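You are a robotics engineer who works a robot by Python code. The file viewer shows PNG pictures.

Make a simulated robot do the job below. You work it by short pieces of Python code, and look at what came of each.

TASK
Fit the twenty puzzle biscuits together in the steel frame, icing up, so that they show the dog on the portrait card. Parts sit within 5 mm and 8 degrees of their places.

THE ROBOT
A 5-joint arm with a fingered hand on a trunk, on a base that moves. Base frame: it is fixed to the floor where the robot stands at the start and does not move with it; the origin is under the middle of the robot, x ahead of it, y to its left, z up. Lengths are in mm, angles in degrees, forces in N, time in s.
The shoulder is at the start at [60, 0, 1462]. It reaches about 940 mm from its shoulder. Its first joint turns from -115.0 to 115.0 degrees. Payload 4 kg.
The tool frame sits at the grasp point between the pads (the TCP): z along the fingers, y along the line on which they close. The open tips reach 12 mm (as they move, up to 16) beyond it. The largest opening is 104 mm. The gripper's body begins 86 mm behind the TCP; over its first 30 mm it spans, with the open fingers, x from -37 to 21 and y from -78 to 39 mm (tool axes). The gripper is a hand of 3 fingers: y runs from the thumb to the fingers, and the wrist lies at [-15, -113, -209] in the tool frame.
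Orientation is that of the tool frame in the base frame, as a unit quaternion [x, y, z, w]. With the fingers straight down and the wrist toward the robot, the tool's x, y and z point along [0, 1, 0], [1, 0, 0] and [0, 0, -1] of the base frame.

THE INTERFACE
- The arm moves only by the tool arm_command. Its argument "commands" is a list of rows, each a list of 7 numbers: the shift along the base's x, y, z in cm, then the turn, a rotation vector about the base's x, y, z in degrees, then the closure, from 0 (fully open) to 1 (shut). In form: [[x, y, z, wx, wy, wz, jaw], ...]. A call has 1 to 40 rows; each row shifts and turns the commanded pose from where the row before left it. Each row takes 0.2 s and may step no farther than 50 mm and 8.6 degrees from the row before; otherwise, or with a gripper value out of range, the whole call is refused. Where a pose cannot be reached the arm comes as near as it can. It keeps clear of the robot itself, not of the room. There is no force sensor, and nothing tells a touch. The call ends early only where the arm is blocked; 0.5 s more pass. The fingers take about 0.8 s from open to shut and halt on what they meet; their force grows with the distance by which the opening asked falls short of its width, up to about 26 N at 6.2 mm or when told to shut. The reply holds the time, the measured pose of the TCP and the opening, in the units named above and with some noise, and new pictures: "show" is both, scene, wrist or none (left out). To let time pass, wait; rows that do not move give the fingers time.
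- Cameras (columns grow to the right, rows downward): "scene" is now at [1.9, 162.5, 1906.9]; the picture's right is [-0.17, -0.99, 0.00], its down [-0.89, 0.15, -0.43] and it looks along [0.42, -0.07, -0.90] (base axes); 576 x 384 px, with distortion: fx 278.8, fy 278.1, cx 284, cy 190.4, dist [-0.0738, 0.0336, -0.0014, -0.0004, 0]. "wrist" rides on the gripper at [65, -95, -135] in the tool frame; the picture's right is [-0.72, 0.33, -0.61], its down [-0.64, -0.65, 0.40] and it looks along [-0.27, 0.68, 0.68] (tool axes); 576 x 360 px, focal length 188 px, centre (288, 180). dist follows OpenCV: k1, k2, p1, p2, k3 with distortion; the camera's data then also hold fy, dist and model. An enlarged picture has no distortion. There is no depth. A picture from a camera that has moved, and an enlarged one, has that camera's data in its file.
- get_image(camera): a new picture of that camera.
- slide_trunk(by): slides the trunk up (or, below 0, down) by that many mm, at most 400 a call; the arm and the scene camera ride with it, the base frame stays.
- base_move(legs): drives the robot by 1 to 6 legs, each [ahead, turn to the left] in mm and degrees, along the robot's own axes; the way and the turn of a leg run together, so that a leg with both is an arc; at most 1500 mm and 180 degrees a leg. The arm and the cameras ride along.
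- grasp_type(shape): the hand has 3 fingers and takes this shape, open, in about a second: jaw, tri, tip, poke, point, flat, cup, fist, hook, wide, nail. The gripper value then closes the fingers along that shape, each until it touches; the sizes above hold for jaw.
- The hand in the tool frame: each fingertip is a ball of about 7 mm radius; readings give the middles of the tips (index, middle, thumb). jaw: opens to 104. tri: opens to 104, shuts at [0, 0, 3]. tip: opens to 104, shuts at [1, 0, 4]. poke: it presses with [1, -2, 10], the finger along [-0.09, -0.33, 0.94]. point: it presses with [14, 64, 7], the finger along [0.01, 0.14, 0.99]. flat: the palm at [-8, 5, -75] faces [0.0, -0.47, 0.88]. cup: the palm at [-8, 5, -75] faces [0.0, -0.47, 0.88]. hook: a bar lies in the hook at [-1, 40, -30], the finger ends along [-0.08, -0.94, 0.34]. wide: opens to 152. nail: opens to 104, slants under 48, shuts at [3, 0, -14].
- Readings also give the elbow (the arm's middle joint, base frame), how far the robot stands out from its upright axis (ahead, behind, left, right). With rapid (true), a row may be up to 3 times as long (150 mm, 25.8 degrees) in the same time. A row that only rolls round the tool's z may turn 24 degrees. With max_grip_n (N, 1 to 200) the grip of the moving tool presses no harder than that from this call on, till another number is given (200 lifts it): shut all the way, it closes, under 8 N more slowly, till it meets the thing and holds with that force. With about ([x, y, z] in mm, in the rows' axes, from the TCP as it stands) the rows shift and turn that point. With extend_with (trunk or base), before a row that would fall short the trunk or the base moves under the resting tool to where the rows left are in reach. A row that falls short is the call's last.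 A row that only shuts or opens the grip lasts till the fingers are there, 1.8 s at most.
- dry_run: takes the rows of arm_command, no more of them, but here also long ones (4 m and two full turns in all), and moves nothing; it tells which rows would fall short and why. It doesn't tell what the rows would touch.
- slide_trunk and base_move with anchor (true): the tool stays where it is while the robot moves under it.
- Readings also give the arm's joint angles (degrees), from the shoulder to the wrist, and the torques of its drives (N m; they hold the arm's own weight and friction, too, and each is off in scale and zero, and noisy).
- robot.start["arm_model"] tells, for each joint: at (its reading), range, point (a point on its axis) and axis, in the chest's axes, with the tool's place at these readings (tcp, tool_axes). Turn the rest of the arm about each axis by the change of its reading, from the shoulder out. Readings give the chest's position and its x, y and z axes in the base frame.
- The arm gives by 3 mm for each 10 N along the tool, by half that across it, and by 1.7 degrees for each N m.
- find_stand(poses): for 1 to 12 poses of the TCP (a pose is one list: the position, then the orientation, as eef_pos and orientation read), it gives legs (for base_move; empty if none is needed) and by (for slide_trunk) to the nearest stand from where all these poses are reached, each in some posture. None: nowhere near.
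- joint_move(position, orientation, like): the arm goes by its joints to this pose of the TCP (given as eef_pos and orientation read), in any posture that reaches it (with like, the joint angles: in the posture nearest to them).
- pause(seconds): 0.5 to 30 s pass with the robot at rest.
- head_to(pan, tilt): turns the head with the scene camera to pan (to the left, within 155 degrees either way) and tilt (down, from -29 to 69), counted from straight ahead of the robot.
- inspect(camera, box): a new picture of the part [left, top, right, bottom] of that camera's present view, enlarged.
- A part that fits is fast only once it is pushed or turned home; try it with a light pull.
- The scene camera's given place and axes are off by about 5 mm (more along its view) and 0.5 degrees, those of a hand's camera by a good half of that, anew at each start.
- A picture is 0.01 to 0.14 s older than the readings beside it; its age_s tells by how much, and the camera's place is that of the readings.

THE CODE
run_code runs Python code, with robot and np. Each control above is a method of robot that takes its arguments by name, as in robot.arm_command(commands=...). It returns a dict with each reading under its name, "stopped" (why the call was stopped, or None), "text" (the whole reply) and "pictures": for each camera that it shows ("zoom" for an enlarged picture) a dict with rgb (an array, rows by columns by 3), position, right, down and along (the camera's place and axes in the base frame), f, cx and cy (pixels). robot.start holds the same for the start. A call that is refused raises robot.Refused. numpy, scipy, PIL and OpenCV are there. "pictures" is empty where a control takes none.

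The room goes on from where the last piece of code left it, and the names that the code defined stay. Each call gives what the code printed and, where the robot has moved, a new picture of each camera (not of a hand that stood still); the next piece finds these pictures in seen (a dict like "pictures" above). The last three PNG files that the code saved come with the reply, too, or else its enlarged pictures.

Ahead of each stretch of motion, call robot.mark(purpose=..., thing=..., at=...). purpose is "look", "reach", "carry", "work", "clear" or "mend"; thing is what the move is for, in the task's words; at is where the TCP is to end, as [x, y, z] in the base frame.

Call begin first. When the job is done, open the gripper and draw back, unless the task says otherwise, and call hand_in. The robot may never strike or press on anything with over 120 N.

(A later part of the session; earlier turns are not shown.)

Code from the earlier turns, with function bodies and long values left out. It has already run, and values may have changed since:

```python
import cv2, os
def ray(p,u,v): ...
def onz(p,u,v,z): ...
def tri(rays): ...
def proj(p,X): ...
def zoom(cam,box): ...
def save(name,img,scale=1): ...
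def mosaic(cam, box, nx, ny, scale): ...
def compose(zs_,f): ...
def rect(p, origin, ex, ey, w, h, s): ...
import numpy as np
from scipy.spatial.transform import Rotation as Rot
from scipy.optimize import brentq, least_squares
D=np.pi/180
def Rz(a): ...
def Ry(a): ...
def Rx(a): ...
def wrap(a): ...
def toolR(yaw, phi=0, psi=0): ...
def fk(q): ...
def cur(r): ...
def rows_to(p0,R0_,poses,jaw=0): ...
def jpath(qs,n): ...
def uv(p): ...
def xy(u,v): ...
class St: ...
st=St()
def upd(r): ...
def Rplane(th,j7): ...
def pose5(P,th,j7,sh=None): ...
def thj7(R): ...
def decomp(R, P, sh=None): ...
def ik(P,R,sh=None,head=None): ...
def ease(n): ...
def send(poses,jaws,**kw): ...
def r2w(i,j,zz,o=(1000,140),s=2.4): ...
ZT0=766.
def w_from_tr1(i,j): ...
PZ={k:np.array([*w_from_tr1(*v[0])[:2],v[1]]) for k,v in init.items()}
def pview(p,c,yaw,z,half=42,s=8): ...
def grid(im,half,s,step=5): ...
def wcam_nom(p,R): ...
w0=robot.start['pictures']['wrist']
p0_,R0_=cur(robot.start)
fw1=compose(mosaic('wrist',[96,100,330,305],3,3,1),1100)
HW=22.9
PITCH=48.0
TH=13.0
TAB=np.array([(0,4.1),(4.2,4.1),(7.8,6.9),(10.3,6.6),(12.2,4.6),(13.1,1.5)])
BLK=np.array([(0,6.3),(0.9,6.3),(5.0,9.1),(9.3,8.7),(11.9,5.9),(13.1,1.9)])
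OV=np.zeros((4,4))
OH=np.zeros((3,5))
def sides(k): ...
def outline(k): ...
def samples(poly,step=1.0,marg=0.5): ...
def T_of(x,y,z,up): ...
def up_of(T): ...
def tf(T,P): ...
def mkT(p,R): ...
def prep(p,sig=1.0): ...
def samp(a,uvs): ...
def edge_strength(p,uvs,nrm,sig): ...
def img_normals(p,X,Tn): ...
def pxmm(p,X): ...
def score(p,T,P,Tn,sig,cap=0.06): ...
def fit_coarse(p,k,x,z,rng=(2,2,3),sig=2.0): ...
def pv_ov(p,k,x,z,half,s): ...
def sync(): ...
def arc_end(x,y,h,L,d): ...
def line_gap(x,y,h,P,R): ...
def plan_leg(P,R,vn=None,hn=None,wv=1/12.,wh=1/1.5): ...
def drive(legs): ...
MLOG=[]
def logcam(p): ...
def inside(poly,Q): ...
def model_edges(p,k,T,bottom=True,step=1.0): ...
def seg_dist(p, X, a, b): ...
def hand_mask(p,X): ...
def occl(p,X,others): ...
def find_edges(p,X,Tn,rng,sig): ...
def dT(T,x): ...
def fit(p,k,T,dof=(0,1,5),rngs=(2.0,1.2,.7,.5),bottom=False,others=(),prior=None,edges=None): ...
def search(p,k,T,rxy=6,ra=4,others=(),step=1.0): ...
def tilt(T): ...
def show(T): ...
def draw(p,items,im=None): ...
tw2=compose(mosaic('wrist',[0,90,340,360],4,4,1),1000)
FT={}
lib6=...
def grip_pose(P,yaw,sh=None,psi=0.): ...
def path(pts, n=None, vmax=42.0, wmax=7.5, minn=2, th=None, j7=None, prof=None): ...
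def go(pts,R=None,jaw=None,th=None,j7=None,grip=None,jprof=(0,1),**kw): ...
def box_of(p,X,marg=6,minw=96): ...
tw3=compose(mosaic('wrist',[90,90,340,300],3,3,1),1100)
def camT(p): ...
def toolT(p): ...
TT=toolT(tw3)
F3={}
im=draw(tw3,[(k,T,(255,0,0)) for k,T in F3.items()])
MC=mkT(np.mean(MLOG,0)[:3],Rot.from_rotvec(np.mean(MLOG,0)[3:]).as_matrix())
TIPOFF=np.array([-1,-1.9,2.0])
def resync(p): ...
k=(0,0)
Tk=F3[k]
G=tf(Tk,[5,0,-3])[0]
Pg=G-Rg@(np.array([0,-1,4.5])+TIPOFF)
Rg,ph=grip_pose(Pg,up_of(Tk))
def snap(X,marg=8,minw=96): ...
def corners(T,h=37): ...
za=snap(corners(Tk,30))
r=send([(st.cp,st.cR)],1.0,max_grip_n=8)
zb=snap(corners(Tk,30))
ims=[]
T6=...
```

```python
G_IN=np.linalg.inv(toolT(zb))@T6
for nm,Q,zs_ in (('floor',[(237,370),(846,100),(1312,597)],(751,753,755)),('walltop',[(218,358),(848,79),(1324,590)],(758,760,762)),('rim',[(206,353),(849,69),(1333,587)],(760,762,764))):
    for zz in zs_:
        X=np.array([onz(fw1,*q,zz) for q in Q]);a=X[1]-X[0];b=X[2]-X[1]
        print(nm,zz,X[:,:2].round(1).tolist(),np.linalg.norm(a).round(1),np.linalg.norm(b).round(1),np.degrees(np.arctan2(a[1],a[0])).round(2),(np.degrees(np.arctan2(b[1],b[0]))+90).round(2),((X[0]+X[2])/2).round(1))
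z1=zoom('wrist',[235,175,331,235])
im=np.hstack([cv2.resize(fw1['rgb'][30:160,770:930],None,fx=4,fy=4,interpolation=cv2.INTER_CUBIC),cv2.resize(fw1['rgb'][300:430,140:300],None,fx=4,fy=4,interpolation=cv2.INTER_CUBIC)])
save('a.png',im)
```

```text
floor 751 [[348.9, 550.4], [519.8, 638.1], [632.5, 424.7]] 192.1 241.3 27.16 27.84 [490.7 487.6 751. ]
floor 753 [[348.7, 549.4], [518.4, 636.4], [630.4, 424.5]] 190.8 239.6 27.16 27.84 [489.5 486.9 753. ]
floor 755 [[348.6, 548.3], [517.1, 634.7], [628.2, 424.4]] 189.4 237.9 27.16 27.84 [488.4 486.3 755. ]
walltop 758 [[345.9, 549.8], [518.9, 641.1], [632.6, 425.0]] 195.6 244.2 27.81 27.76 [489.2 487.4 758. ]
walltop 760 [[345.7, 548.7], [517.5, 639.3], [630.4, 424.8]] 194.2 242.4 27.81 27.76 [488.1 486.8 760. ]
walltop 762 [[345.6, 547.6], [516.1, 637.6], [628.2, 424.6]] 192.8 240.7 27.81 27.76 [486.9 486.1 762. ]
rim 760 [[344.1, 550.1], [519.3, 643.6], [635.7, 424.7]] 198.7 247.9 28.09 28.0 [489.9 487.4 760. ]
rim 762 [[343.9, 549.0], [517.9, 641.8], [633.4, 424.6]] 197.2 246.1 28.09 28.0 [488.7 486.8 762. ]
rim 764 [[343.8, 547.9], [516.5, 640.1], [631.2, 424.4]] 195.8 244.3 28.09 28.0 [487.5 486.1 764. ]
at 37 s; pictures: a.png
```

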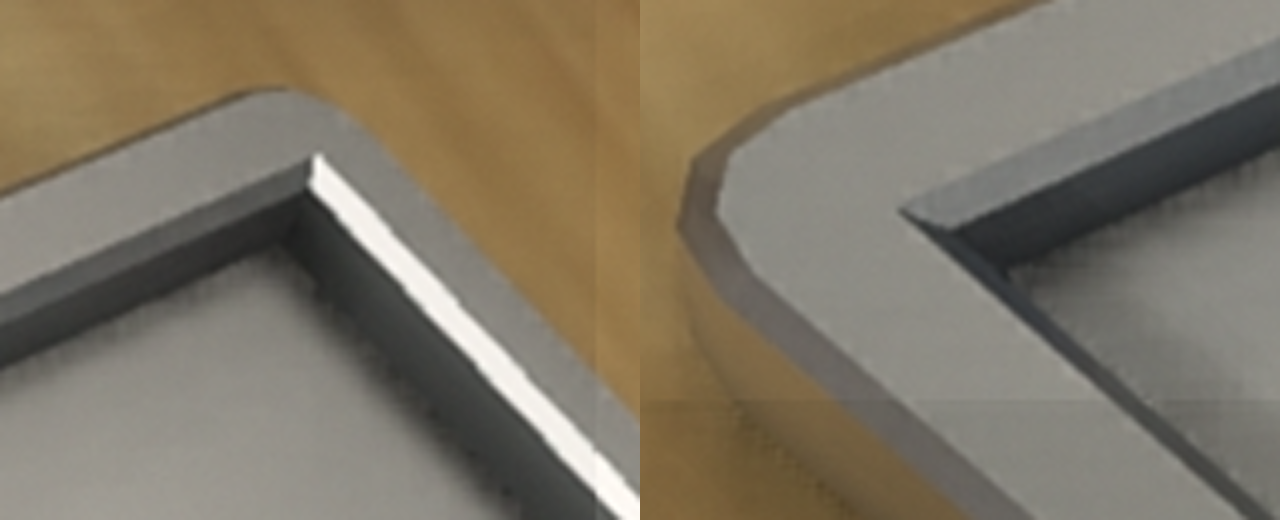

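```python
lib7=r'''
def cell(k,TF=None,z=None):
    TF=FR if TF is None else TF
    T=TF.copy();T[:3,3]=tf(TF,[(k[1]-2)*PITCH,(1.5-k[0])*PITCH])[0];T[2,3]=ZP if z is None else z;return T
def to_now(P,R,sh1,h1):
    # the pose that the hand must take now so that it rides to (P,R) with the base
    Q=Rz(st.head-h1);return st.sh+Q@(np.array(P)-sh1),Q@R
'''
exec(lib7)
FR=T_of(488.3,486.8,762,27.85);ZP=766.
k=(0,0);TP=cell(k)@np.linalg.inv(G_IN);Pp,Rp=TP[:3,3],TP[:3,:3]
leg,sh1,h1=plan_leg(Pp,Rp);print(leg,uv(sh1),h1,ik(Pp,Rp,sh1,h1))
Pc,Rc=to_now(Pp+[0,0,45],Rp,sh1,h1);print(Pc,st.cp)
robot.mark(purpose='carry',thing='puzzle biscuit for the top left corner',at=[float(x) for x in Pp])
r=go([st.cp+[0,0,50],Pc],Rc,vmax=40)
zc=snap(corners(toolT(zb)@G_IN@np.eye(4),30)-toolT(zb)[:3,3]+st.p)
T=toolT(zc)@G_IN;T6,i6=fit(zc,k,T,range(6));print(show(T6),i6);print((np.linalg.inv(toolT(zc))@T6).round(3));print(toolT(zc)[:3,3]-st.cp,st.tips)
save('a.png',draw(zc,[(k,T6,(255,0,0))]))
```

```text
[584.3772598   -2.13427337] [ 306.51745911 -350.30360981] 107.09249877212895 {'j1': np.float64(79.9), 'j2': np.float64(54.8), 'j4': np.float64(87.1), 'j6': np.float64(1.6), 'j7': np.float64(-0.4), 'd': 506, 'err': np.float64(-0.0)}
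[678.7896504   69.13504864 814.40882108] [ 655.61438349 -229.57519324  769.4560072 ]
[672.2 72.2 812.1] up 29.9 tilt 3.8 {'n': 124, 'inl': np.float64(0.63), 'rms': 0.13, 'vis': 198}
[[-9.990e-01  1.000e-03 -5.100e-02  2.548e+00]
 [-1.000e-03  9.990e-01  3.200e-02 -5.562e+00]
 [ 5.100e-02  3.200e-02 -9.980e-01 -3.900e-02]
 [ 0.000e+00  0.000e+00  0.000e+00  1.000e+00]]
[-0.54320916  3.63008704 -2.37672035] [[  0.4  26.7   4.2]
 [ -8.9  -1.6 -59.5]
 [ -0.1 -30.3   3. ]]
at 40 s; pictures: scene, wrist, a.png
```

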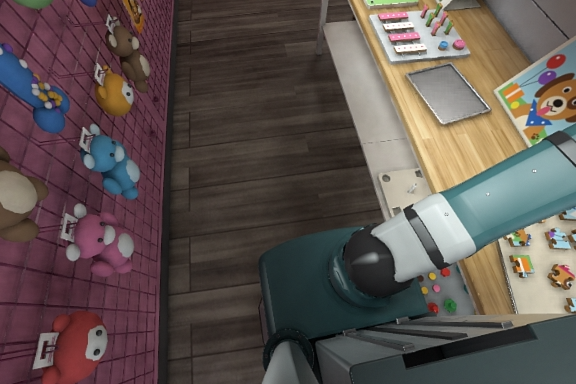

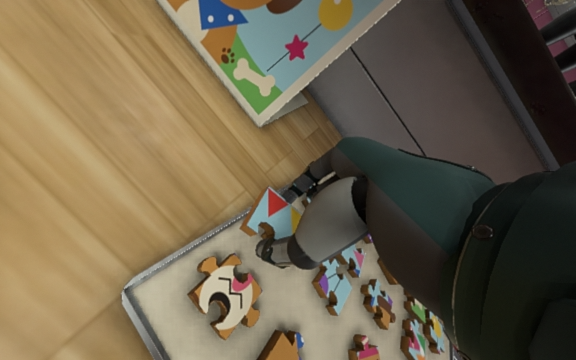

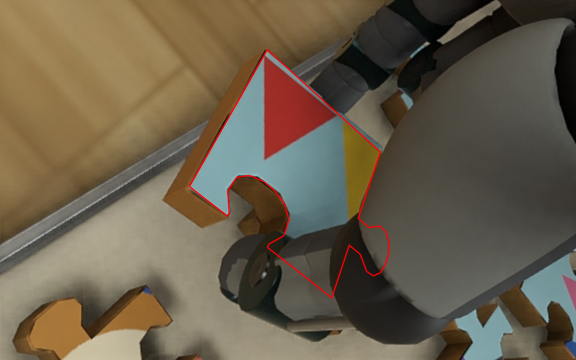

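```python
zd=snap(corners(toolT(zc)@G_IN,30));print(toolT(zd)[:3,3]-st.cp,toolT(zc)[:3,3]-st.cp,st.p-st.cp,Rot.from_matrix(toolT(zd)[:3,:3]@st.cR.T).as_rotvec()/D)
def prect(p,T,half=40,s=8):
    o=tf(T,[-half,half])[0];return rect(p,o,T[:3,0],-T[:3,1],2*half,2*half,s)
A=prect(zb,toolT(zb)@G_IN);B=prect(zd,toolT(zd)@G_IN);C=prect(tw3,F3[(0,0)])
mix=np.dstack([cv2.cvtColor(A,cv2.COLOR_RGB2GRAY),cv2.cvtColor(B,cv2.COLOR_RGB2GRAY),cv2.cvtColor(B,cv2.COLOR_RGB2GRAY)])
save('a.png',np.vstack([np.hstack([A,B]),np.hstack([mix,C])]))
```

```text
[-0.54320916  3.63008704 -2.37672035] [-0.54320916  3.63008704 -2.37672035] [-0.2896504   2.76495136 -0.50882108] [-0.15609534  0.35031394  0.18291479]
at 40 s; pictures: a.png
```

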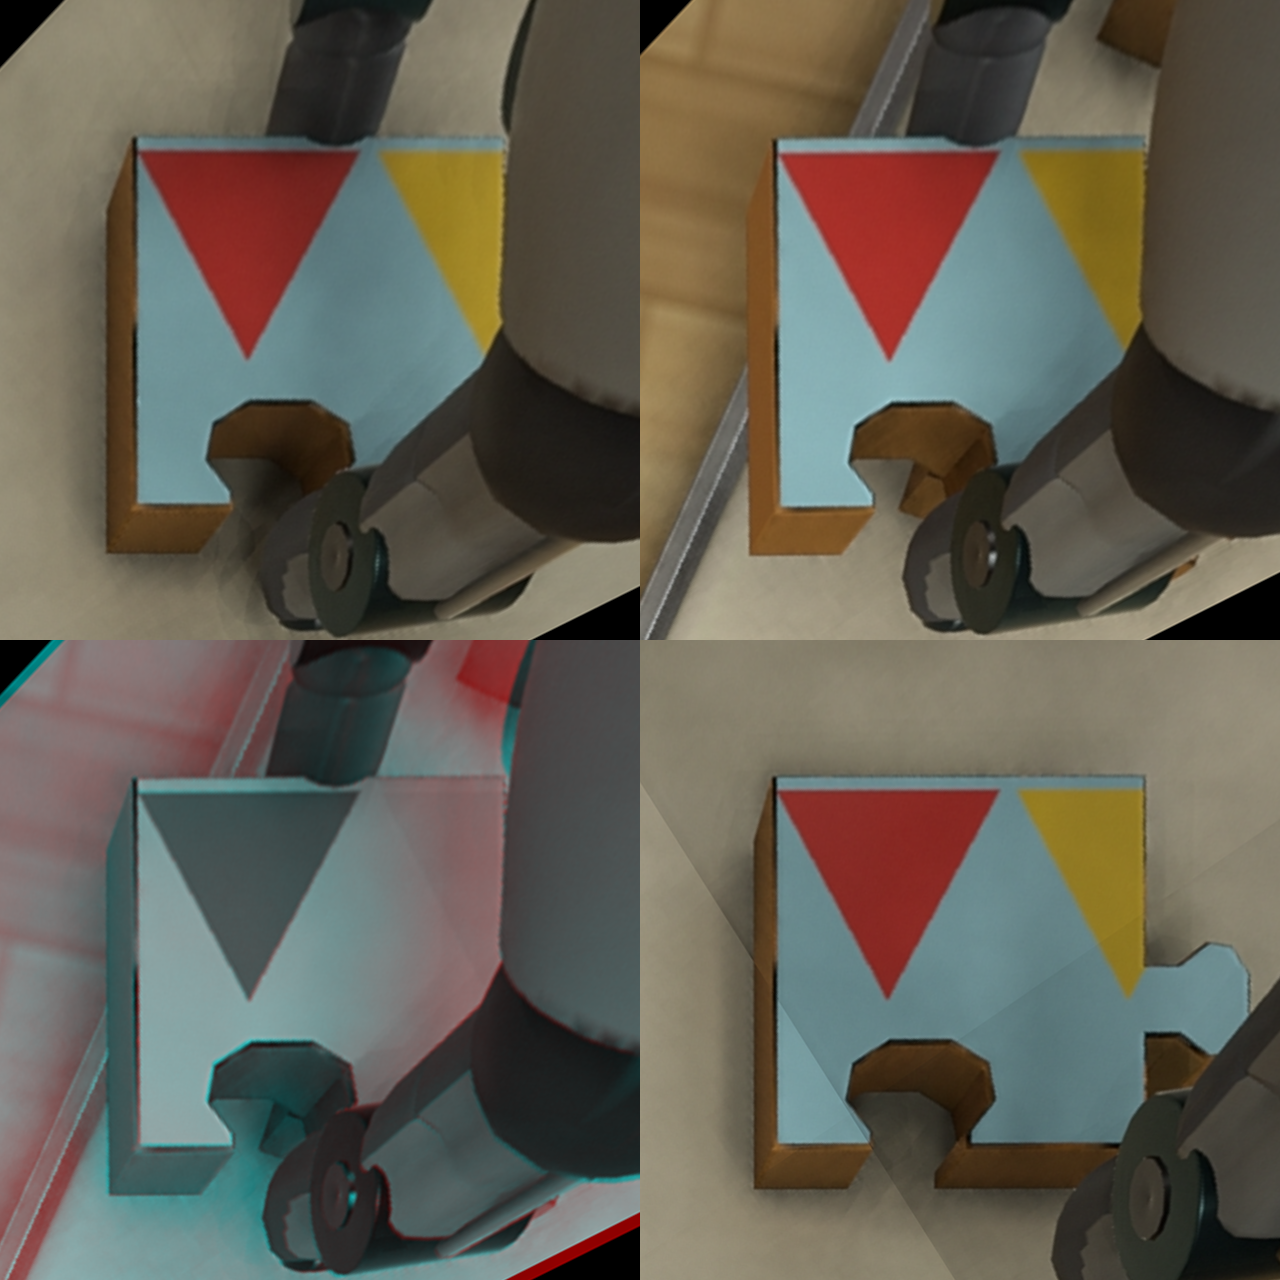

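```python
def hand_caps(p,tips):
    TT=toolT(p);t=np.array(tips)+TIPOFF
    C=[(t[0],t[0]+[2,10,-25],9),(t[0]+[2,10,-25],[5,35,-70],14),(t[2],t[2]+[0,-6,-16],12.5),(t[2]+[0,-6,-16],[0,-38,-45],13),([0,-38,-48],[0,-35,-85],23)]
    p['hand']=[(tf(TT,np.array(a,float))[0],tf(TT,np.array(b,float))[0],r) for a,b,r in C]
tw4=compose(mosaic('wrist',[170,230,440,360],3,2,1),1100);logcam(tw4)
hand_caps(tw4,st.tips);hand_caps(tw3,[[0.4,39.8,4.3],[0,0,0],[-0.2,-41.8,4.3]]);hand_caps(tw2,[[0.3,58.1,2.2],[0,0,0],[0.4,-60.5,2.5]]);hand_caps(zd,st.tips)
# check the hand mask
def maskview(p,T):
    I,J=np.meshgrid(np.arange(0,p['rgb'].shape[1],6),np.arange(0,p['rgb'].shape[0],6));X=np.array([onz(p,i,j,T[2,3]) for i,j in zip(I.ravel(),J.ravel())])
    m=hand_mask(p,X);im=p['rgb'].copy();im[J.ravel()[~m],I.ravel()[~m]]=(0,255,0);return im
save('b.png',maskview(zd,toolT(zd)@G_IN))
VIEWS=[tw2,tw3,tw4];OBS=[]
for vi,p in enumerate(VIEWS):
    for k in sorted(PZ):
        if k==(0,0) and vi==2: continue
        T=T_of(PZ[k][0]-(0 if k==(0,0) else 0.5),PZ[k][1]-(0 if k==(0,0) else 3),ZT0,PZ[k][2]-(0 if k==(0,0) else .7))
        q=proj(p,tf(T,outline(k)));H,W=p['rgb'].shape[:2]
        vis=((q[:,0]>5)&(q[:,0]<W-5)&(q[:,1]>5)&(q[:,1]<H-5)&hand_mask(p,tf(T,outline(k)))).mean()
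        if vis<.6: continue
        T=search(p,k,T,5,2);T,i=fit(p,k,T)
        if i['inl']>.55: OBS.append((vi,k,T));print(vi,k,show(T),i['inl'])
save('a.png',draw(tw4,[(k,T,(255,0,0)) for vi,k,T in OBS if vi==2]),.8)
```

```text
0 (0, 3) [813.0 -37.7 766.0] up -74.0 tilt 0.0 0.76
0 (0, 4) [799.2 51.2 766.0] up 6.1 tilt 0.0 0.91
0 (1, 0) [895.1 -26.3 766.0] up 11.1 tilt 0.0 0.82
0 (1, 1) [712.5 42.4 766.0] up 11.4 tilt 0.0 0.85
0 (1, 2) [731.4 -146.2 766.0] up 54.0 tilt 0.0 0.75
0 (1, 3) [888.4 53.7 766.0] up -66.4 tilt 0.0 0.7
0 (2, 0) [746.9 -43.8 766.0] up -175.0 tilt 0.0 0.9
0 (2, 1) [817.3 -121.8 766.0] up -78.3 tilt 0.0 0.78
0 (2, 4) [748.5 -304.4 766.0] up 1.7 tilt 0.0 0.93
0 (3, 0) [631.7 -128.3 766.0] up -83.1 tilt 0.0 0.79
0 (3, 1) [904.1 -113.0 766.0] up -0.1 tilt 0.0 0.81
0 (3, 3) [634.9 -53.3 766.0] up -79.9 tilt 0.0 0.8
0 (3, 4) [916.3 -196.7 766.0] up 22.4 tilt 0.0 0.84
1 (0, 1) [757.4 -220.1 766.0] up 5.6 tilt 0.0 0.69
1 (0, 2) [846.7 -214.0 766.0] up -77.2 tilt 0.0 0.66
1 (1, 2) [731.1 -145.4 766.0] up 54.1 tilt 0.0 0.9
1 (1, 4) [929.8 -260.7 766.0] up 16.8 tilt 0.0 0.74
1 (3, 0) [631.6 -127.2 766.0] up -83.1 tilt 0.0 0.9
1 (3, 4) [916.0 -196.1 766.0] up 22.2 tilt 0.0 0.86
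2 (1, 4) [927.7 -257.6 766.0] up 16.7 tilt 0.0 0.82
2 (2, 1) [816.1 -119.4 766.0] up -78.3 tilt 0.0 0.86
2 (2, 2) [626.5 34.4 766.0] up -168.2 tilt 0.0 0.88
at 40 s; pictures: b.png, a.png
```

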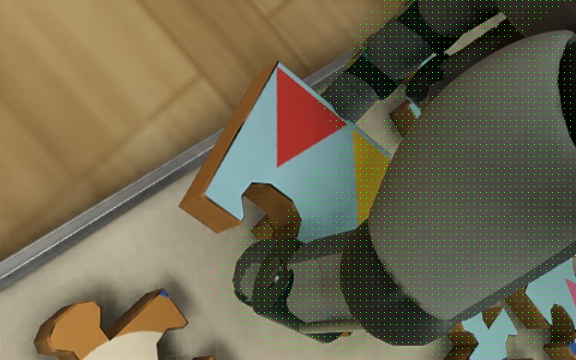

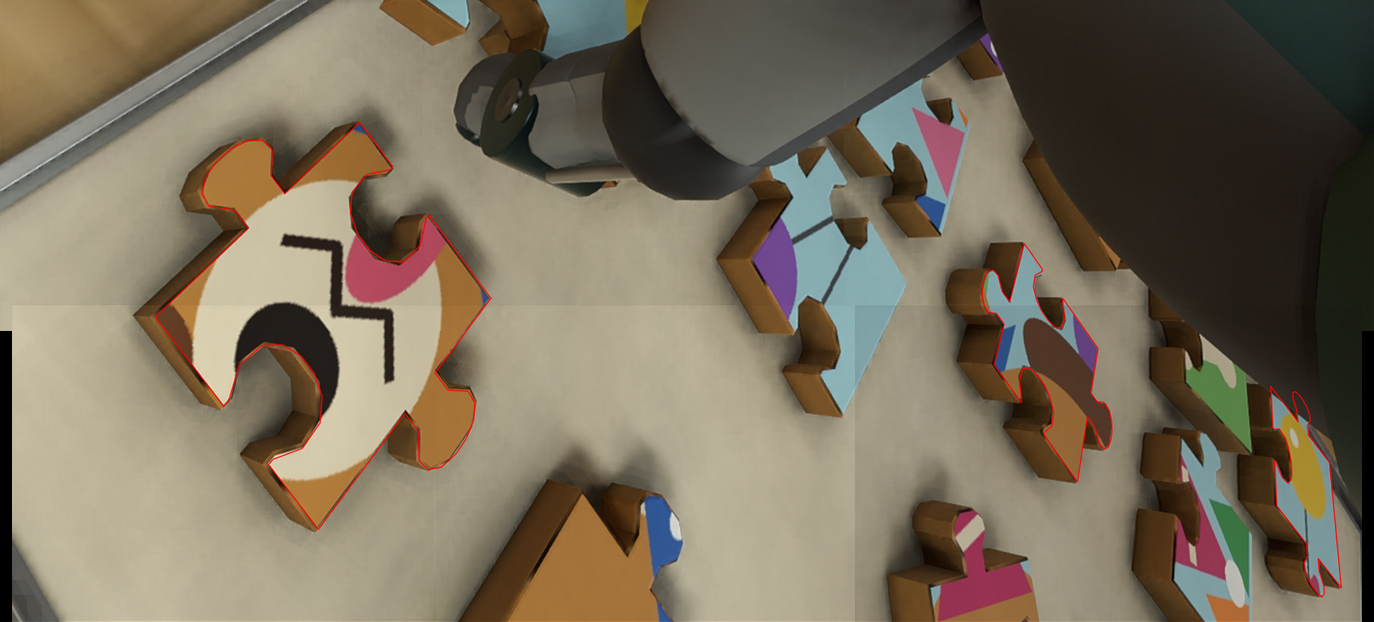

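```python
lib8=r'''
HAND_GRIP=[np.array([(218,272),(240,236),(272,232),(300,240),(352,222),(368,180),(384,140),(420,90),(700,-100),(1500,300),(900,900),(500,420),(330,345),(235,310)],float),
           np.array([(316,92),(330,62),(400,0),(520,-120),(700,-100),(420,95),(384,150),(350,116)],float)]
def corrected(p,dl):
    # dl: mount error in tool axes (mm, degrees)
    T=camT(p);Rt=T[:3,:3]@MC[:3,:3].T;q={k:p[k] for k in p if k not in('position','right','down','along')}
    R=Rt@Rot.from_rotvec(np.array(dl[3:6])*D).as_matrix()@MC[:3,:3]
    q.update(position=T[:3,3]+Rt@np.array(dl[:3]),right=R[:,0],down=R[:,1],along=R[:,2],TT=toolT(p));return q
'''
exec(lib8)
for p in VIEWS: p.pop('hand',None);prep(p,1.2)
# edge points per observation, tied to polygon edges
def edge_obs(p,k,T,rg=.9):
    poly=outline(k);I=[];S=[]
    for i,(a,b) in enumerate(zip(poly,np.roll(poly,-1,0))):
        L=np.linalg.norm(b-a)
        if L<1.5: continue
        n=max(1,int((L-1)/.8));I+=[i]*n;S+=list((.5+(np.arange(n)+.5)*(L-1)/n)/L)
    I=np.array(I);S=np.array(S);d=np.roll(poly,-1,0)[I]-poly[I];P=poly[I]+d*S[:,None];d/=np.linalg.norm(d,axis=1,keepdims=True)
    s=pxmm(p,T[:3,3]);E,n,ok,w=find_edges(p,tf(T,P),np.c_[d,np.zeros(len(d))]@T[:3,:3].T,max(2.5,rg*s),1.2)
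    return I[ok],S[ok],E[ok],n[ok],w[ok]/s
extra=[(1,(0,0),F3[(0,0)]),(0,(2,3),FT[(2,3)])]
for k,d_ in (((2,0),(-.5,1.5)),((0,3),(-1,2)),((1,2),(-1,2)),((0,2),(-1,2))):
    T=[T for vi,kk,T in OBS if kk==k][0].copy();T[:2,3]+=d_;T,i=fit(tw4,k,search(tw4,k,T,3,0));print(k,show(T),i)
    if i['inl']>.4: extra.append((2,k,T))
OB2=OBS+extra;EO=[edge_obs(VIEWS[vi],k,T) for vi,k,T in OB2]
KS=sorted({k for _,k,_ in OB2});T0s={k:[T for _,kk,T in OB2 if kk==k][0] for k in KS}
base_=dict(OV=OV.copy(),OH=OH.copy(),TAB=TAB.copy(),BLK=BLK.copy(),HW=HW)
def unpack(x):
    global HW
    dl=np.r_[x[0:2],0,x[2:5]];z=x[5];HW=base_['HW']+x[6];i=7
    OV[:]=base_['OV']+x[i:i+16].reshape(4,4);i+=16;OH[:]=base_['OH']+x[i:i+15].reshape(3,5);i+=15
    TAB[:]=base_['TAB']+np.r_[0,x[i:i+11]].reshape(6,2);i+=11;BLK[:]=base_['BLK']+np.r_[0,x[i:i+11]].reshape(6,2);i+=11
    return dl,z,{k:dT(T0s[k],[x[i+3*j],x[i+3*j+1],z-T0s[k][2,3]+766,0,0,x[i+3*j+2]]) for j,k in enumerate(KS)}
def resid(x,per=False):
    dl,z,Ts=unpack(x);V=[corrected(p,dl) for p in VIEWS];out=[]
    for (vi,k,_),(I,S,E,n,w) in zip(OB2,EO):
        poly=outline(k);P=poly[I]+(np.roll(poly,-1,0)[I]-poly[I])*S[:,None]
        out.append(((proj(V[vi],tf(Ts[k],P))-E)*n).sum(1)*w)
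    if per: return out
    return np.concatenate(out+[x[7:60]*.15,x[:2]*.03])
x=least_squares(resid,np.zeros(60+3*len(KS)),loss='soft_l1',f_scale=.15,max_nfev=30).x
dl,z_,Ts=unpack(x);print('mount',dl.round(2),'z',766+z_,'HW',HW);print(OV.round(1),OH.round(1),TAB.round(1).tolist(),BLK.round(1).tolist(),sep='\n')
print([(vi,k,round(float(np.median(np.abs(r_))),2)) for (vi,k,_),r_ in zip(OB2,resid(x,True))])
```

```text
(2, 0) [746.4 -41.8 766.0] up -175.0 tilt 0.0 {'n': 188, 'inl': np.float64(0.9), 'rms': 0.15, 'vis': 209}
(0, 3) [811.5 -34.1 766.0] up -74.0 tilt 0.0 {'n': 101, 'inl': np.float64(0.48), 'rms': 0.12, 'vis': 209}
(1, 2) [730.7 -143.7 766.0] up 54.3 tilt 0.0 {'n': 73, 'inl': np.float64(0.33), 'rms': 0.13, 'vis': 222}
(0, 2) [845.6 -211.8 766.0] up -77.3 tilt 0.0 {'n': 100, 'inl': np.float64(0.48), 'rms': 0.12, 'vis': 210}
mount [-9.27 -4.64  0.    0.03 -0.12  1.27] z 766.0553427709825 HW 22.91025970453036
[[-4.1 -3.5  5.5  2.6]
 [ 4.8 -2.5  2.8  0.1]
 [-5.  -2.3  0.2 -5. ]
 [-0.1  0.1 -0.9 -5.2]]
[[-5.   2.5 -2.7 -2.7  2.4]
 [-5.  -2.3 -2.4 -2.6  2.5]
 [ 4.9  4.9  5.1 -2.6 -2.4]]
[[0.0, 4.1], [4.5, 4.2], [7.9, 7.0], [10.7, 6.7], [12.4, 4.4], [13.0, 2.3]]
[[0.0, 6.2], [1.0, 6.0], [5.5, 9.3], [10.0, 8.6], [12.1, 5.5], [12.9, 3.2]]
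[(0, (0, 3), 0.11), (0, (0, 4), 0.07), (0, (1, 0), 0.11), (0, (1, 1), 0.13), (0, (1, 2), 0.12), (0, (1, 3), 0.11), (0, (2, 0), 0.11), (0, (2, 1), 0.11), (0, (2, 4), 0.11), (0, (3, 0), 0.1), (0, (3, 1), 0.12), (0, (3, 3), 0.1), (0, (3, 4), 0.11), (1, (0, 1), 0.16), (1, (0, 2), 0.17), (1, (1, 2), 0.11), (1, (1, 4), 0.21), (1, (3, 0), 0.12), (1, (3, 4), 0.12), (2, (1, 4), 0.14), (2, (2, 1), 0.08), (2, (2, 2), 0.1), (1, (0, 0), 0.09), (0, (2, 3), 0.11), (2, (2, 0), 0.08), (2, (0, 3), 0.19), (2, (0, 2), 0.13)]
at 40 s; pictures: none, as the robot has not moved
```

```python
OV[:]=np.round(OV/2.5)*2.5;OH[:]=np.round(OH/2.5)*2.5;HW=22.9
Tq=[T for vi,k,T in OB2 if k==(0,1)][0];Tq2=[T for vi,k,T in OB2 if k==(0,2)][0]
for v_ in (-5,-3.75,-2.5):
    OV[0,1]=v_;print(v_,fit(tw3,(0,1),Tq)[1],fit(tw3,(0,2),Tq2)[1])
OV[0,1]=-2.5
for vi,k,T in OB2:
    if vi<2: PZ[k]=np.array([T[0,3],T[1,3],up_of(T)])
PZ[(2,2)]=np.array([626.5,33,-168.2]);PZ[(3,2)]+=[-3.5,-2.8,-.9]
r=drive([leg]);print(st.p,Pp)
fw2=compose(mosaic('wrist',[170,130,400,360],3,3,1),1100);logcam(fw2)
save('a.png',draw(fw2,[((0,0),toolT(fw2)@G_IN,(255,0,0)),((0,0),cell((0,0),z=753),(0,255,0))]),.8)
```

```text
-5 {'n': 201, 'inl': np.float64(0.96), 'rms': 0.11, 'vis': 210} {'n': 184, 'inl': np.float64(0.88), 'rms': 0.15, 'vis': 210}
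-3.75 {'n': 184, 'inl': np.float64(0.88), 'rms': 0.1, 'vis': 210} {'n': 131, 'inl': np.float64(0.62), 'rms': 0.16, 'vis': 211}
-2.5 {'n': 181, 'inl': np.float64(0.86), 'rms': 0.1, 'vis': 211} {'n': 113, 'inl': np.float64(0.54), 'rms': 0.17, 'vis': 211}
drive ([[584.4, -2.1]], np.float64(585.0), np.float64(1.8), np.float64(-3.5)) base uv [ 247. -346.] head 105.7 
[523.9 597.  814.4] [510.05091482 605.28640452 769.40882108]
at 43 s; pictures: scene, wrist, a.png
```

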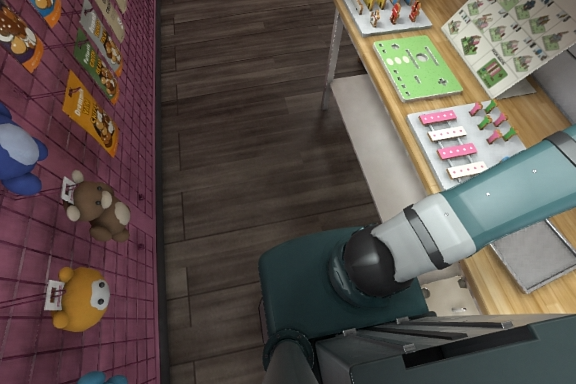

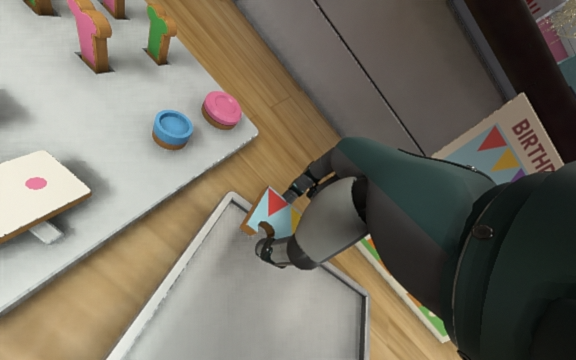

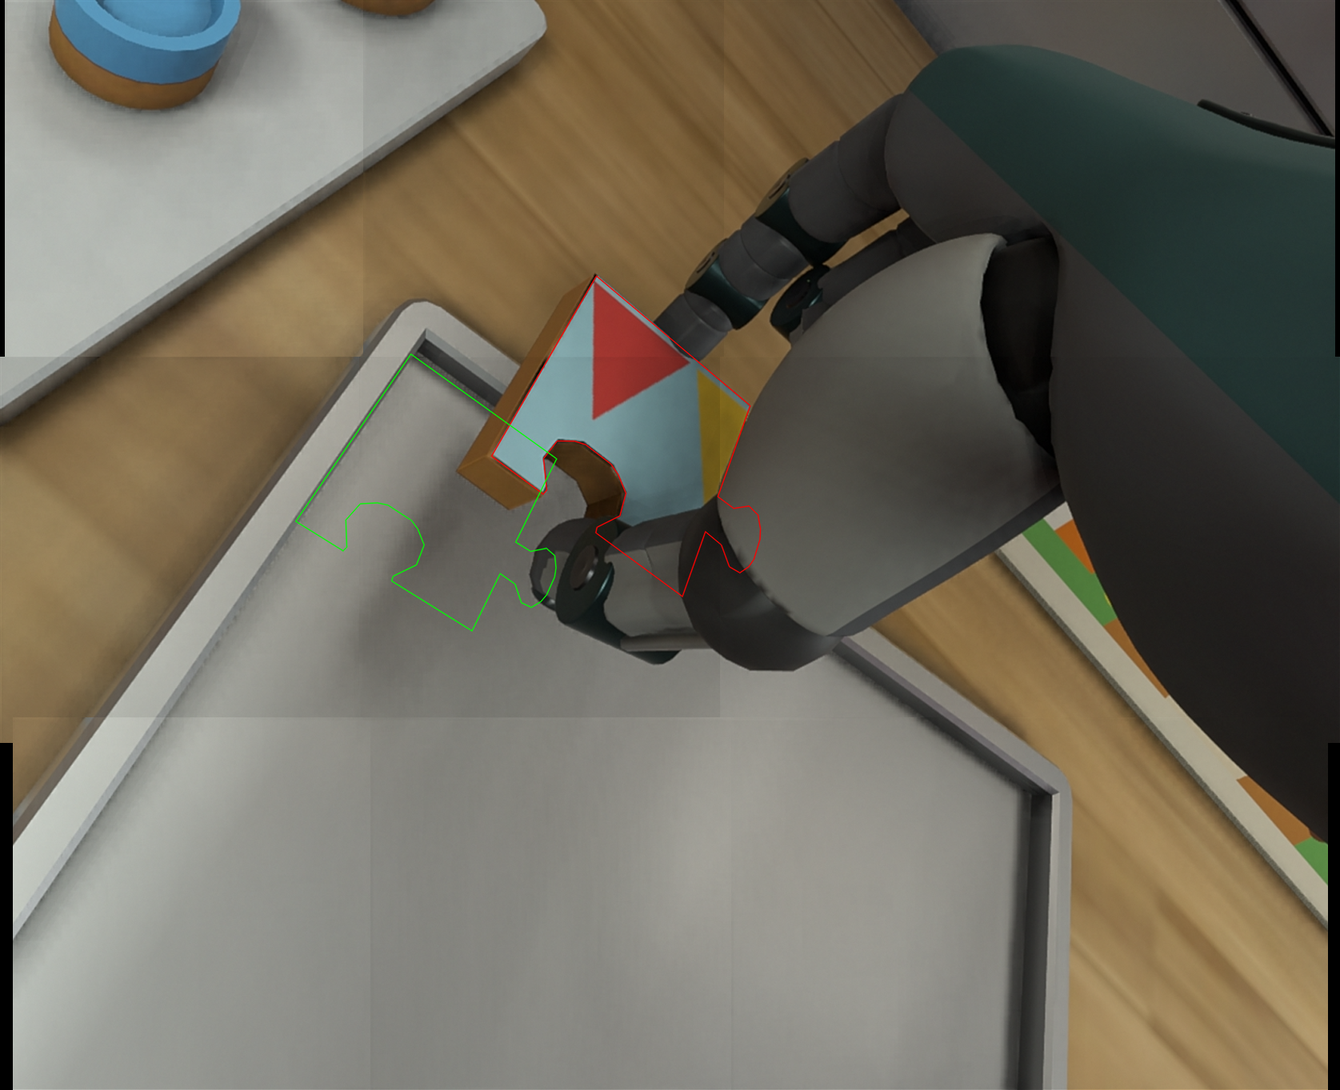

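```python
OV[0,1]=-5
for a,b in (((849,68.5),(533.8,413.8)),((1333,587),(1323.8,992.5)),((847.5,77),(531,425)),((1324,590),(1315,995))):
    print(tri([ray(fw1,*a),ray(fw2,*b)]))
lib9=r'''
FA,FB,FC,FD=121.,97.,1.5,9.5   # half inner length, half inner width, chamfer, depth
def rect_pts(a,b,z,step=2.,marg=3.):
    P,Tn=samples(np.array([[-a,-b],[a,-b],[a,b],[-a,b]]),step,marg);return np.c_[P,np.full(len(P),z)],np.c_[Tn,np.zeros(len(P))]
def frame_edges(p,T):
    c=T[:3,:3].T@(p['position']-T[:3,3])
    P1,T1=rect_pts(FA+FC,FB+FC,0);P2,T2=rect_pts(FA,FB,-FC)
    N=np.c_[-T2[:,1],T2[:,0]];d=c-P2;vis=((N*d[:,:2]).sum(1)/d[:,2])>-0.45
    return np.vstack([P1,P2[vis]]),np.vstack([T1,T2[vis]])
HP=[np.array([(530,575),(545,530),(590,516),(640,520),(712,500),(735,430),(790,330),(770,320),(790,280),(900,215),(1500,-200),(2600,1500),(1340,860),(1150,700),(1050,500),(835,645),(785,678),(700,665),(660,668),(535,612)],float),
    np.array([(650,322),(690,268),(790,158),(900,88),(940,40),(1050,40),(900,215),(790,280),(705,365)],float)]
HPN=[((h/0.8)-[HP_cx,HP_cy])/HP_f for h in HP]
def hand_mask(p,X):
    if not p.get('hand'): return np.ones(len(X),bool)
    q=(proj(p,X)-[p['cx'],p['cy']])/p['f'];ok=np.ones(len(X),bool)
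    for h in p['hand']: ok&=~inside(h,q)
    return ok
def draw_frame(p,T,im,col=(0,255,255)):
    P,_=frame_edges(p,T);X=tf(T,P);X=X[(X-p['position'])@p['along']>10]
    for q in proj(p,X): cv2.circle(im,(int(q[0]*16),int(q[1]*16)),12,col,-1,cv2.LINE_AA,4)
    return im
'''
HP_cx,HP_cy,HP_f=fw2['cx'],fw2['cy'],fw2['f']
exec(lib9)
fw2['hand']=HPN
def ov(p,T):
    im=draw_frame(p,T,p['rgb'].copy());return im
def frame_joint(views,x0,free,rngs=(2.5,1.5,1.,.7)):
    global FA,FB,FC
    x=np.array(x0,float)
    def setx(x,vi):
        global FA,FB,FC
        FA,FB,FC=x[4:7];return dT(T_of(*x[:4]),[*(x[7:10] if vi else [0,0,0]),0,0,0])
    for rg in rngs:
        obs=[]
        for vi,(p,oth) in enumerate(views):
            T=setx(x,vi);P,Tn=frame_edges(p,T);X=tf(T,P);s=p['f']/np.maximum((X-p['position'])@p['along'],20)
            E,n,ok,w=find_edges(p,X,Tn@T[:3,:3].T,max(2.5,rg*np.median(s)),1.2);ok&=hand_mask(p,X)&occl(p,X,oth)
            lvl=(P[:,2]<-.1)*1.;onx=np.abs(Tn[:,1])>.5
            obs.append((P[ok],lvl[ok],onx[ok],E[ok],n[ok],(w/s)[ok]))
        def res(y):
            xx=x.copy();xx[free]=y;out=[]
            for vi,((p,_),(P,lvl,onx,E,n,w)) in enumerate(zip(views,obs)):
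                T=setx(xx,vi);Q=P.copy();Q[:,2]=-FC*lvl
                Q[onx,0]=np.sign(P[onx,0])*(FA+FC*(1-lvl[onx]));Q[~onx,1]=np.sign(P[~onx,1])*(FB+FC*(1-lvl[~onx]))
                out.append(((proj(p,tf(T,Q))-E)*n).sum(1)*w)
            return np.concatenate(out)
        r=least_squares(res,x[free],loss='cauchy',f_scale=rg/4);x[free]=r.x
    setx(x,0);return x,np.median(np.abs(r.fun)),len(r.fun)
oth=[((0,0),toolT(fw2)@G_IN)]
for z0 in (760.5,762,763.5):
    s_=(1037.4-z0)/(1037.4-762);c_=fw1['position'][:2]+(np.array([488.7,486.8])-fw1['position'][:2])*s_
    x,e,n=frame_joint([(fw1,[])],[*c_,z0,27.9,121.5*s_,97.2*s_,1.5,0,0,0],[0,1,3,4,5,6],rngs=(1.2,1,.7));print(x.round(2),e,n)
```

```text
(array([515.12522194, 637.90854258, 766.79379872]), [np.float64(0.39182220167687914), np.float64(0.3918222016766663)])
(array([628.62353006, 424.1496389 , 766.41213397]), [np.float64(0.07840187479177299), np.float64(0.07840187479178251)])
(array([515.04362595, 636.54726273, 764.24222096]), [np.float64(0.330112981347645), np.float64(0.33011298134764755)])
(array([626.838514  , 424.5121603 , 764.20224283]), [np.float64(0.7164254923055847), np.float64(0.716425492305395)])
[489.21 487.69 760.5   27.97 121.98  97.71   1.6    0.     0.     0.  ] 0.06974731061356712 802
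[488.32 487.21 762.    27.97 121.32  97.18   1.59   0.     0.     0.  ] 0.06799753094692948 800
[487.43 486.73 763.5   27.97 120.66  96.65   1.59   0.     0.     0.  ] 0.06701229162361463 795
at 43 s; pictures: none, as the robot has not moved
```

```python
x,e,n=frame_joint([(fw1,[]),(fw2,oth)],[486.2,486.1,765.5,27.97,119.8,96,1.6,0,0,0],[0,1,2,3,4,5,6]);print(x.round(2),e,n)
FA,FB,FC=120.1,96.2,1.6
FR=T_of(*x[:2],765.,x[3]);FR,i=fit(fw2,None,FR,edges=frame_edges,others=oth);print(show(FR),i)
def add_hand(p): p['hand']=HPN;return p
def place_pose(Tc,Gin):
    # tool pose that puts the held biscuit at Tc; what five joints cannot do goes into a small tilt about the biscuit's centre
    TP=Tc@np.linalg.inv(Gin);c=Tc[:3,3];ax=TP[:3,1].copy();ax[2]=0;ax/=np.linalg.norm(ax)
    def pose(a):
        Q=Rot.from_rotvec(ax*a*D).as_matrix();return c+Q@(TP[:3,3]-c),Q@TP[:3,:3]
    a=brentq(lambda a:decomp(pose(a)[1],pose(a)[0])[2],-25,25);return (*pose(a),a)
ZP=768.5
k=(0,0);TT=resync(fw2)
P1,R1,a=place_pose(cell(k,z=781),G_IN);print(P1,a)
r=go([[P1[0],P1[1],P1[2]+12],P1],R1,n=5)
z5=add_hand(compose(mosaic('wrist',[200,160,330,290],1,2,1),1100));logcam(z5)
Th=toolT(z5)@G_IN;print(toolT(z5)[:3,3]-st.cp,st.p-st.cp)
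Th2,i=fit(z5,k,Th);print(show(Th),show(Th2),i)
FR2,i=fit(z5,None,FR,edges=frame_edges,others=[(k,Th)]);print(show(FR2),i)
print('off',(np.linalg.inv(cell(k,FR2))@Th2)[:3,3].round(1))
save('a.png',draw_frame(z5,FR2,draw(z5,[(k,Th2,(255,0,0))])),1.2)
```

```text
[ 484.12  486.2   765.8    27.95  345.62  321.31 -225.58    0.      0.
    0.  ] 0.03820370292817951 528
[484.4 485.9 765.0] up 27.8 tilt 0.0 {'n': 161, 'inl': np.float64(0.22), 'rms': 0.09, 'vis': 725}
[506.19488319 604.33862661 784.40621154] 0.10784159071534546
[ 0.35894341 -0.04931572 -1.95939022] [ 0.70511681 -0.83862661  0.29378846]
[503.6 604.3 779.0] up 27.7 tilt 0.1 [503.7 604.4 779.0] up 27.3 tilt 0.1 {'n': 111, 'inl': np.float64(0.97), 'rms': 0.06, 'vis': 114}
[317.4 397.8 765.0] up 27.6 tilt 0.0 {'n': 0, 'inl': 0, 'rms': 9, 'vis': 727}
off [ -1.  188.8  10.5]
at 44 s; pictures: scene, wrist, a.png
```

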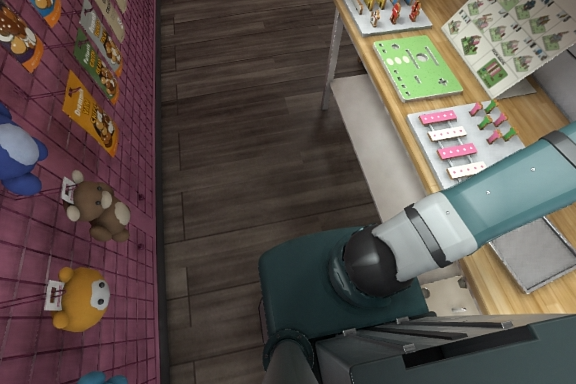

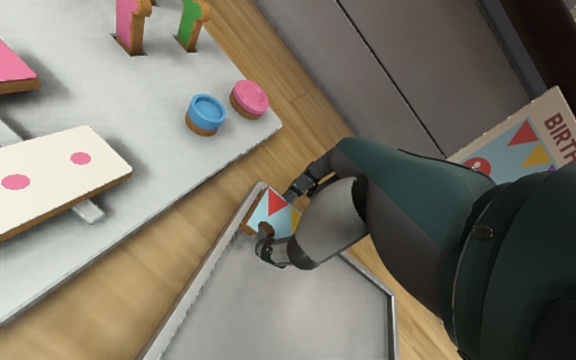

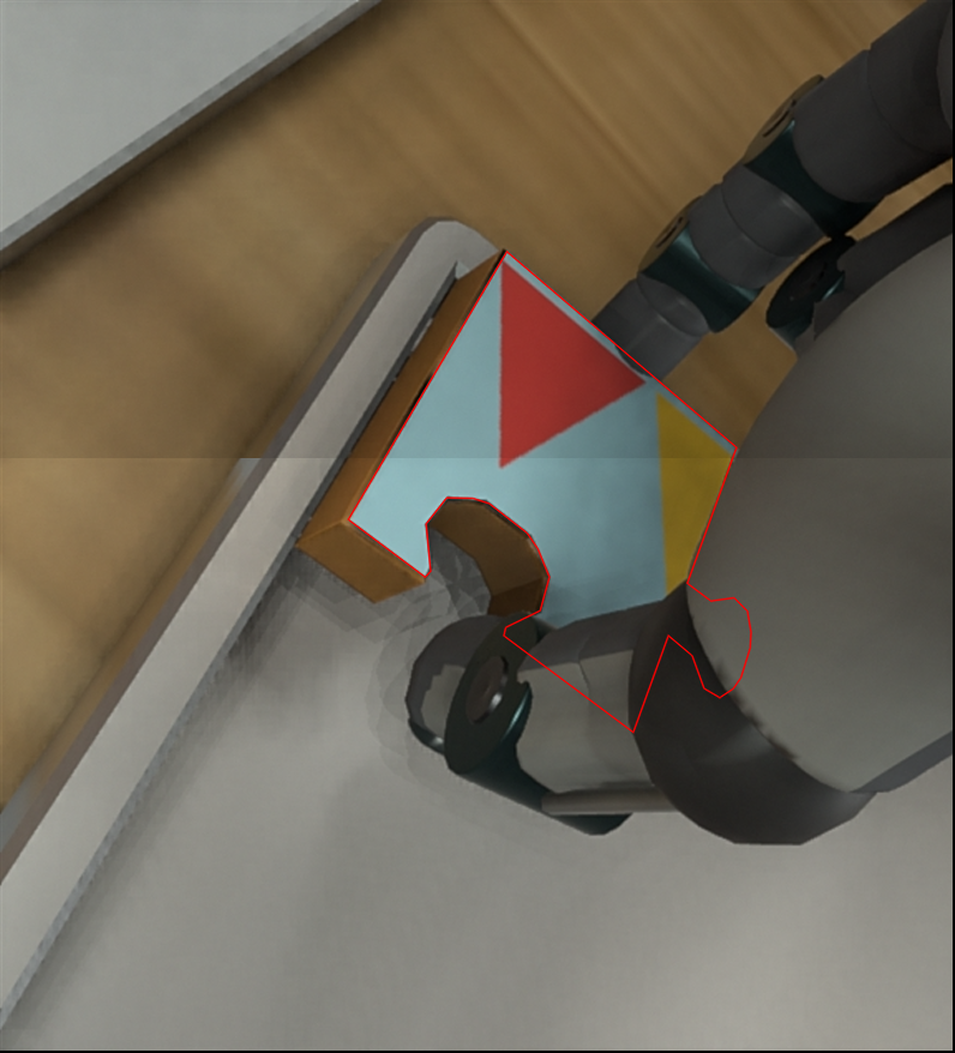

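```python
print(np.unique(np.round(MLOG,3),axis=0))
lib10=r'''
def fit(p,k,T,dof=(0,1,5),rngs=(2.0,1.2,.7,.5),bottom=False,others=(),prior=(6,6,3,3,3,3),edges=None,Tp=None):
    dof=list(dof);Tp=T.copy() if Tp is None else Tp;pw=1/np.array(prior,float)[dof];H,W=p['rgb'].shape[:2]
    for rg in rngs:
        P3,T3=edges(p,T) if edges else model_edges(p,k,T,bottom)
        X=tf(T,P3);dep=(X-p['position'])@p['along'];keep=dep>30;P3,T3,X,dep=P3[keep],T3[keep],X[keep],dep[keep]
        a=proj(p,X);ok=(a[:,0]>8)&(a[:,0]<W-8)&(a[:,1]>8)&(a[:,1]<H-8)&hand_mask(p,X)&occl(p,X,others);nvis=ok.sum()
        if nvis<15: return T,dict(n=0,inl=0,rms=9,vis=int(nvis))
        P3,T3,X,s=P3[ok],T3[ok],X[ok],p['f']/dep[ok]
        E,n,ok,w=find_edges(p,X,T3@T[:3,:3].T,max(2.5,rg*np.median(s)),1.2)
        if ok.sum()<12: return T,dict(n=int(ok.sum()),inl=0,rms=9,vis=int(nvis))
        x0=np.r_[T[:3,3]-Tp[:3,3],Rot.from_matrix(T[:3,:3]@Tp[:3,:3].T).as_rotvec()/D][dof];fs=max(.15,rg/4)
        def raw(y):
            x=np.zeros(6);x[dof]=y;return ((proj(p,tf(dT(T,x),P3[ok]))-E[ok])*n[ok]).sum(1)/s[ok]
        def res(y):
            r=raw(y);return np.r_[w[ok]*np.sign(r)*fs*np.sqrt(np.log1p((r/fs)**2)),(x0+y)*pw*.5]
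        y=least_squares(res,np.zeros(len(dof)),diff_step=None,x_scale=1.,method='lm').x
        r=raw(y);x=np.zeros(6);x[dof]=y;T=dT(T,x)
    inl=np.abs(r)<.35
    return T,dict(n=int(inl.sum()),inl=round(float(inl.sum()/max(nvis,1)),2),rms=round(float(np.sqrt((r[inl]**2).mean())),2) if inl.any() else 9,vis=int(nvis))
'''
exec(lib10)
z6=add_hand(compose(mosaic('wrist',[140,160,410,360],3,3,1),1100))
for nm,p,o in (('fw1',fw1,[]),('fw2',fw2,oth),('z6',z6,[(k,Th)])):
    F1,i=fit(p,None,T_of(485.5,486,765,27.9),edges=frame_edges,others=o);F2,i2=fit(p,None,F1,(0,1,2,5),edges=frame_edges,others=o);F3_,i3=fit(p,None,F2,range(6),edges=frame_edges,others=o,rngs=(1,.6,.5))
    print(nm,show(F1),i,show(F2),i2['inl'],show(F3_),i3['inl'],tf(F2,[-FA,FB]).round(1))
FR2=F2
save('a.png',draw_frame(z6,FR2,draw(z6,[(k,Th2,(255,0,0))])),.9)
```

```text
[[  62.789  -95.122 -135.04    -0.677    0.836    2.348]
 [  62.889  -95.121 -135.04    -0.677    0.836    2.348]
 [  63.03   -96.732 -135.152   -0.674    0.838    2.344]
 [  63.455  -94.337 -135.479   -0.679    0.837    2.345]
 [  63.502  -95.698 -134.851   -0.679    0.839    2.347]
 [  64.523  -95.749 -134.224   -0.68     0.838    2.344]
 [  64.586  -94.931 -133.101   -0.677    0.835    2.344]
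 [  64.776  -94.613 -133.884   -0.676    0.838    2.346]
 [  64.925  -95.    -132.608   -0.679    0.836    2.347]]
fw1 [486.6 486.2 765.0] up 28.0 tilt 0.0 {'n': 782, 'inl': 0.93, 'rms': 0.13, 'vis': 844} [486.7 486.3 764.8] up 28.0 tilt 0.0 0.93 [486.7 486.3 764.8] up 28.0 tilt 0.1 0.93 [[515.3 637.5 764.8]]
fw2 [486.2 485.5 765.0] up 28.6 tilt 0.0 {'n': 131, 'inl': 0.45, 'rms': 0.18, 'vis': 294} [487.0 485.6 763.7] up 28.6 tilt 0.0 0.62 [486.1 485.3 764.2] up 28.8 tilt 0.8 0.61 [[514.1 637.1 763.7]]
z6 [486.3 486.7 765.0] up 27.8 tilt 0.0 {'n': 163, 'inl': 0.53, 'rms': 0.05, 'vis': 310} [486.8 486.8 764.4] up 27.8 tilt 0.0 0.75 [486.9 486.8 764.4] up 27.8 tilt 0.1 0.75 [[516.  637.9 764.4]]
at 44 s; pictures: a.png
```

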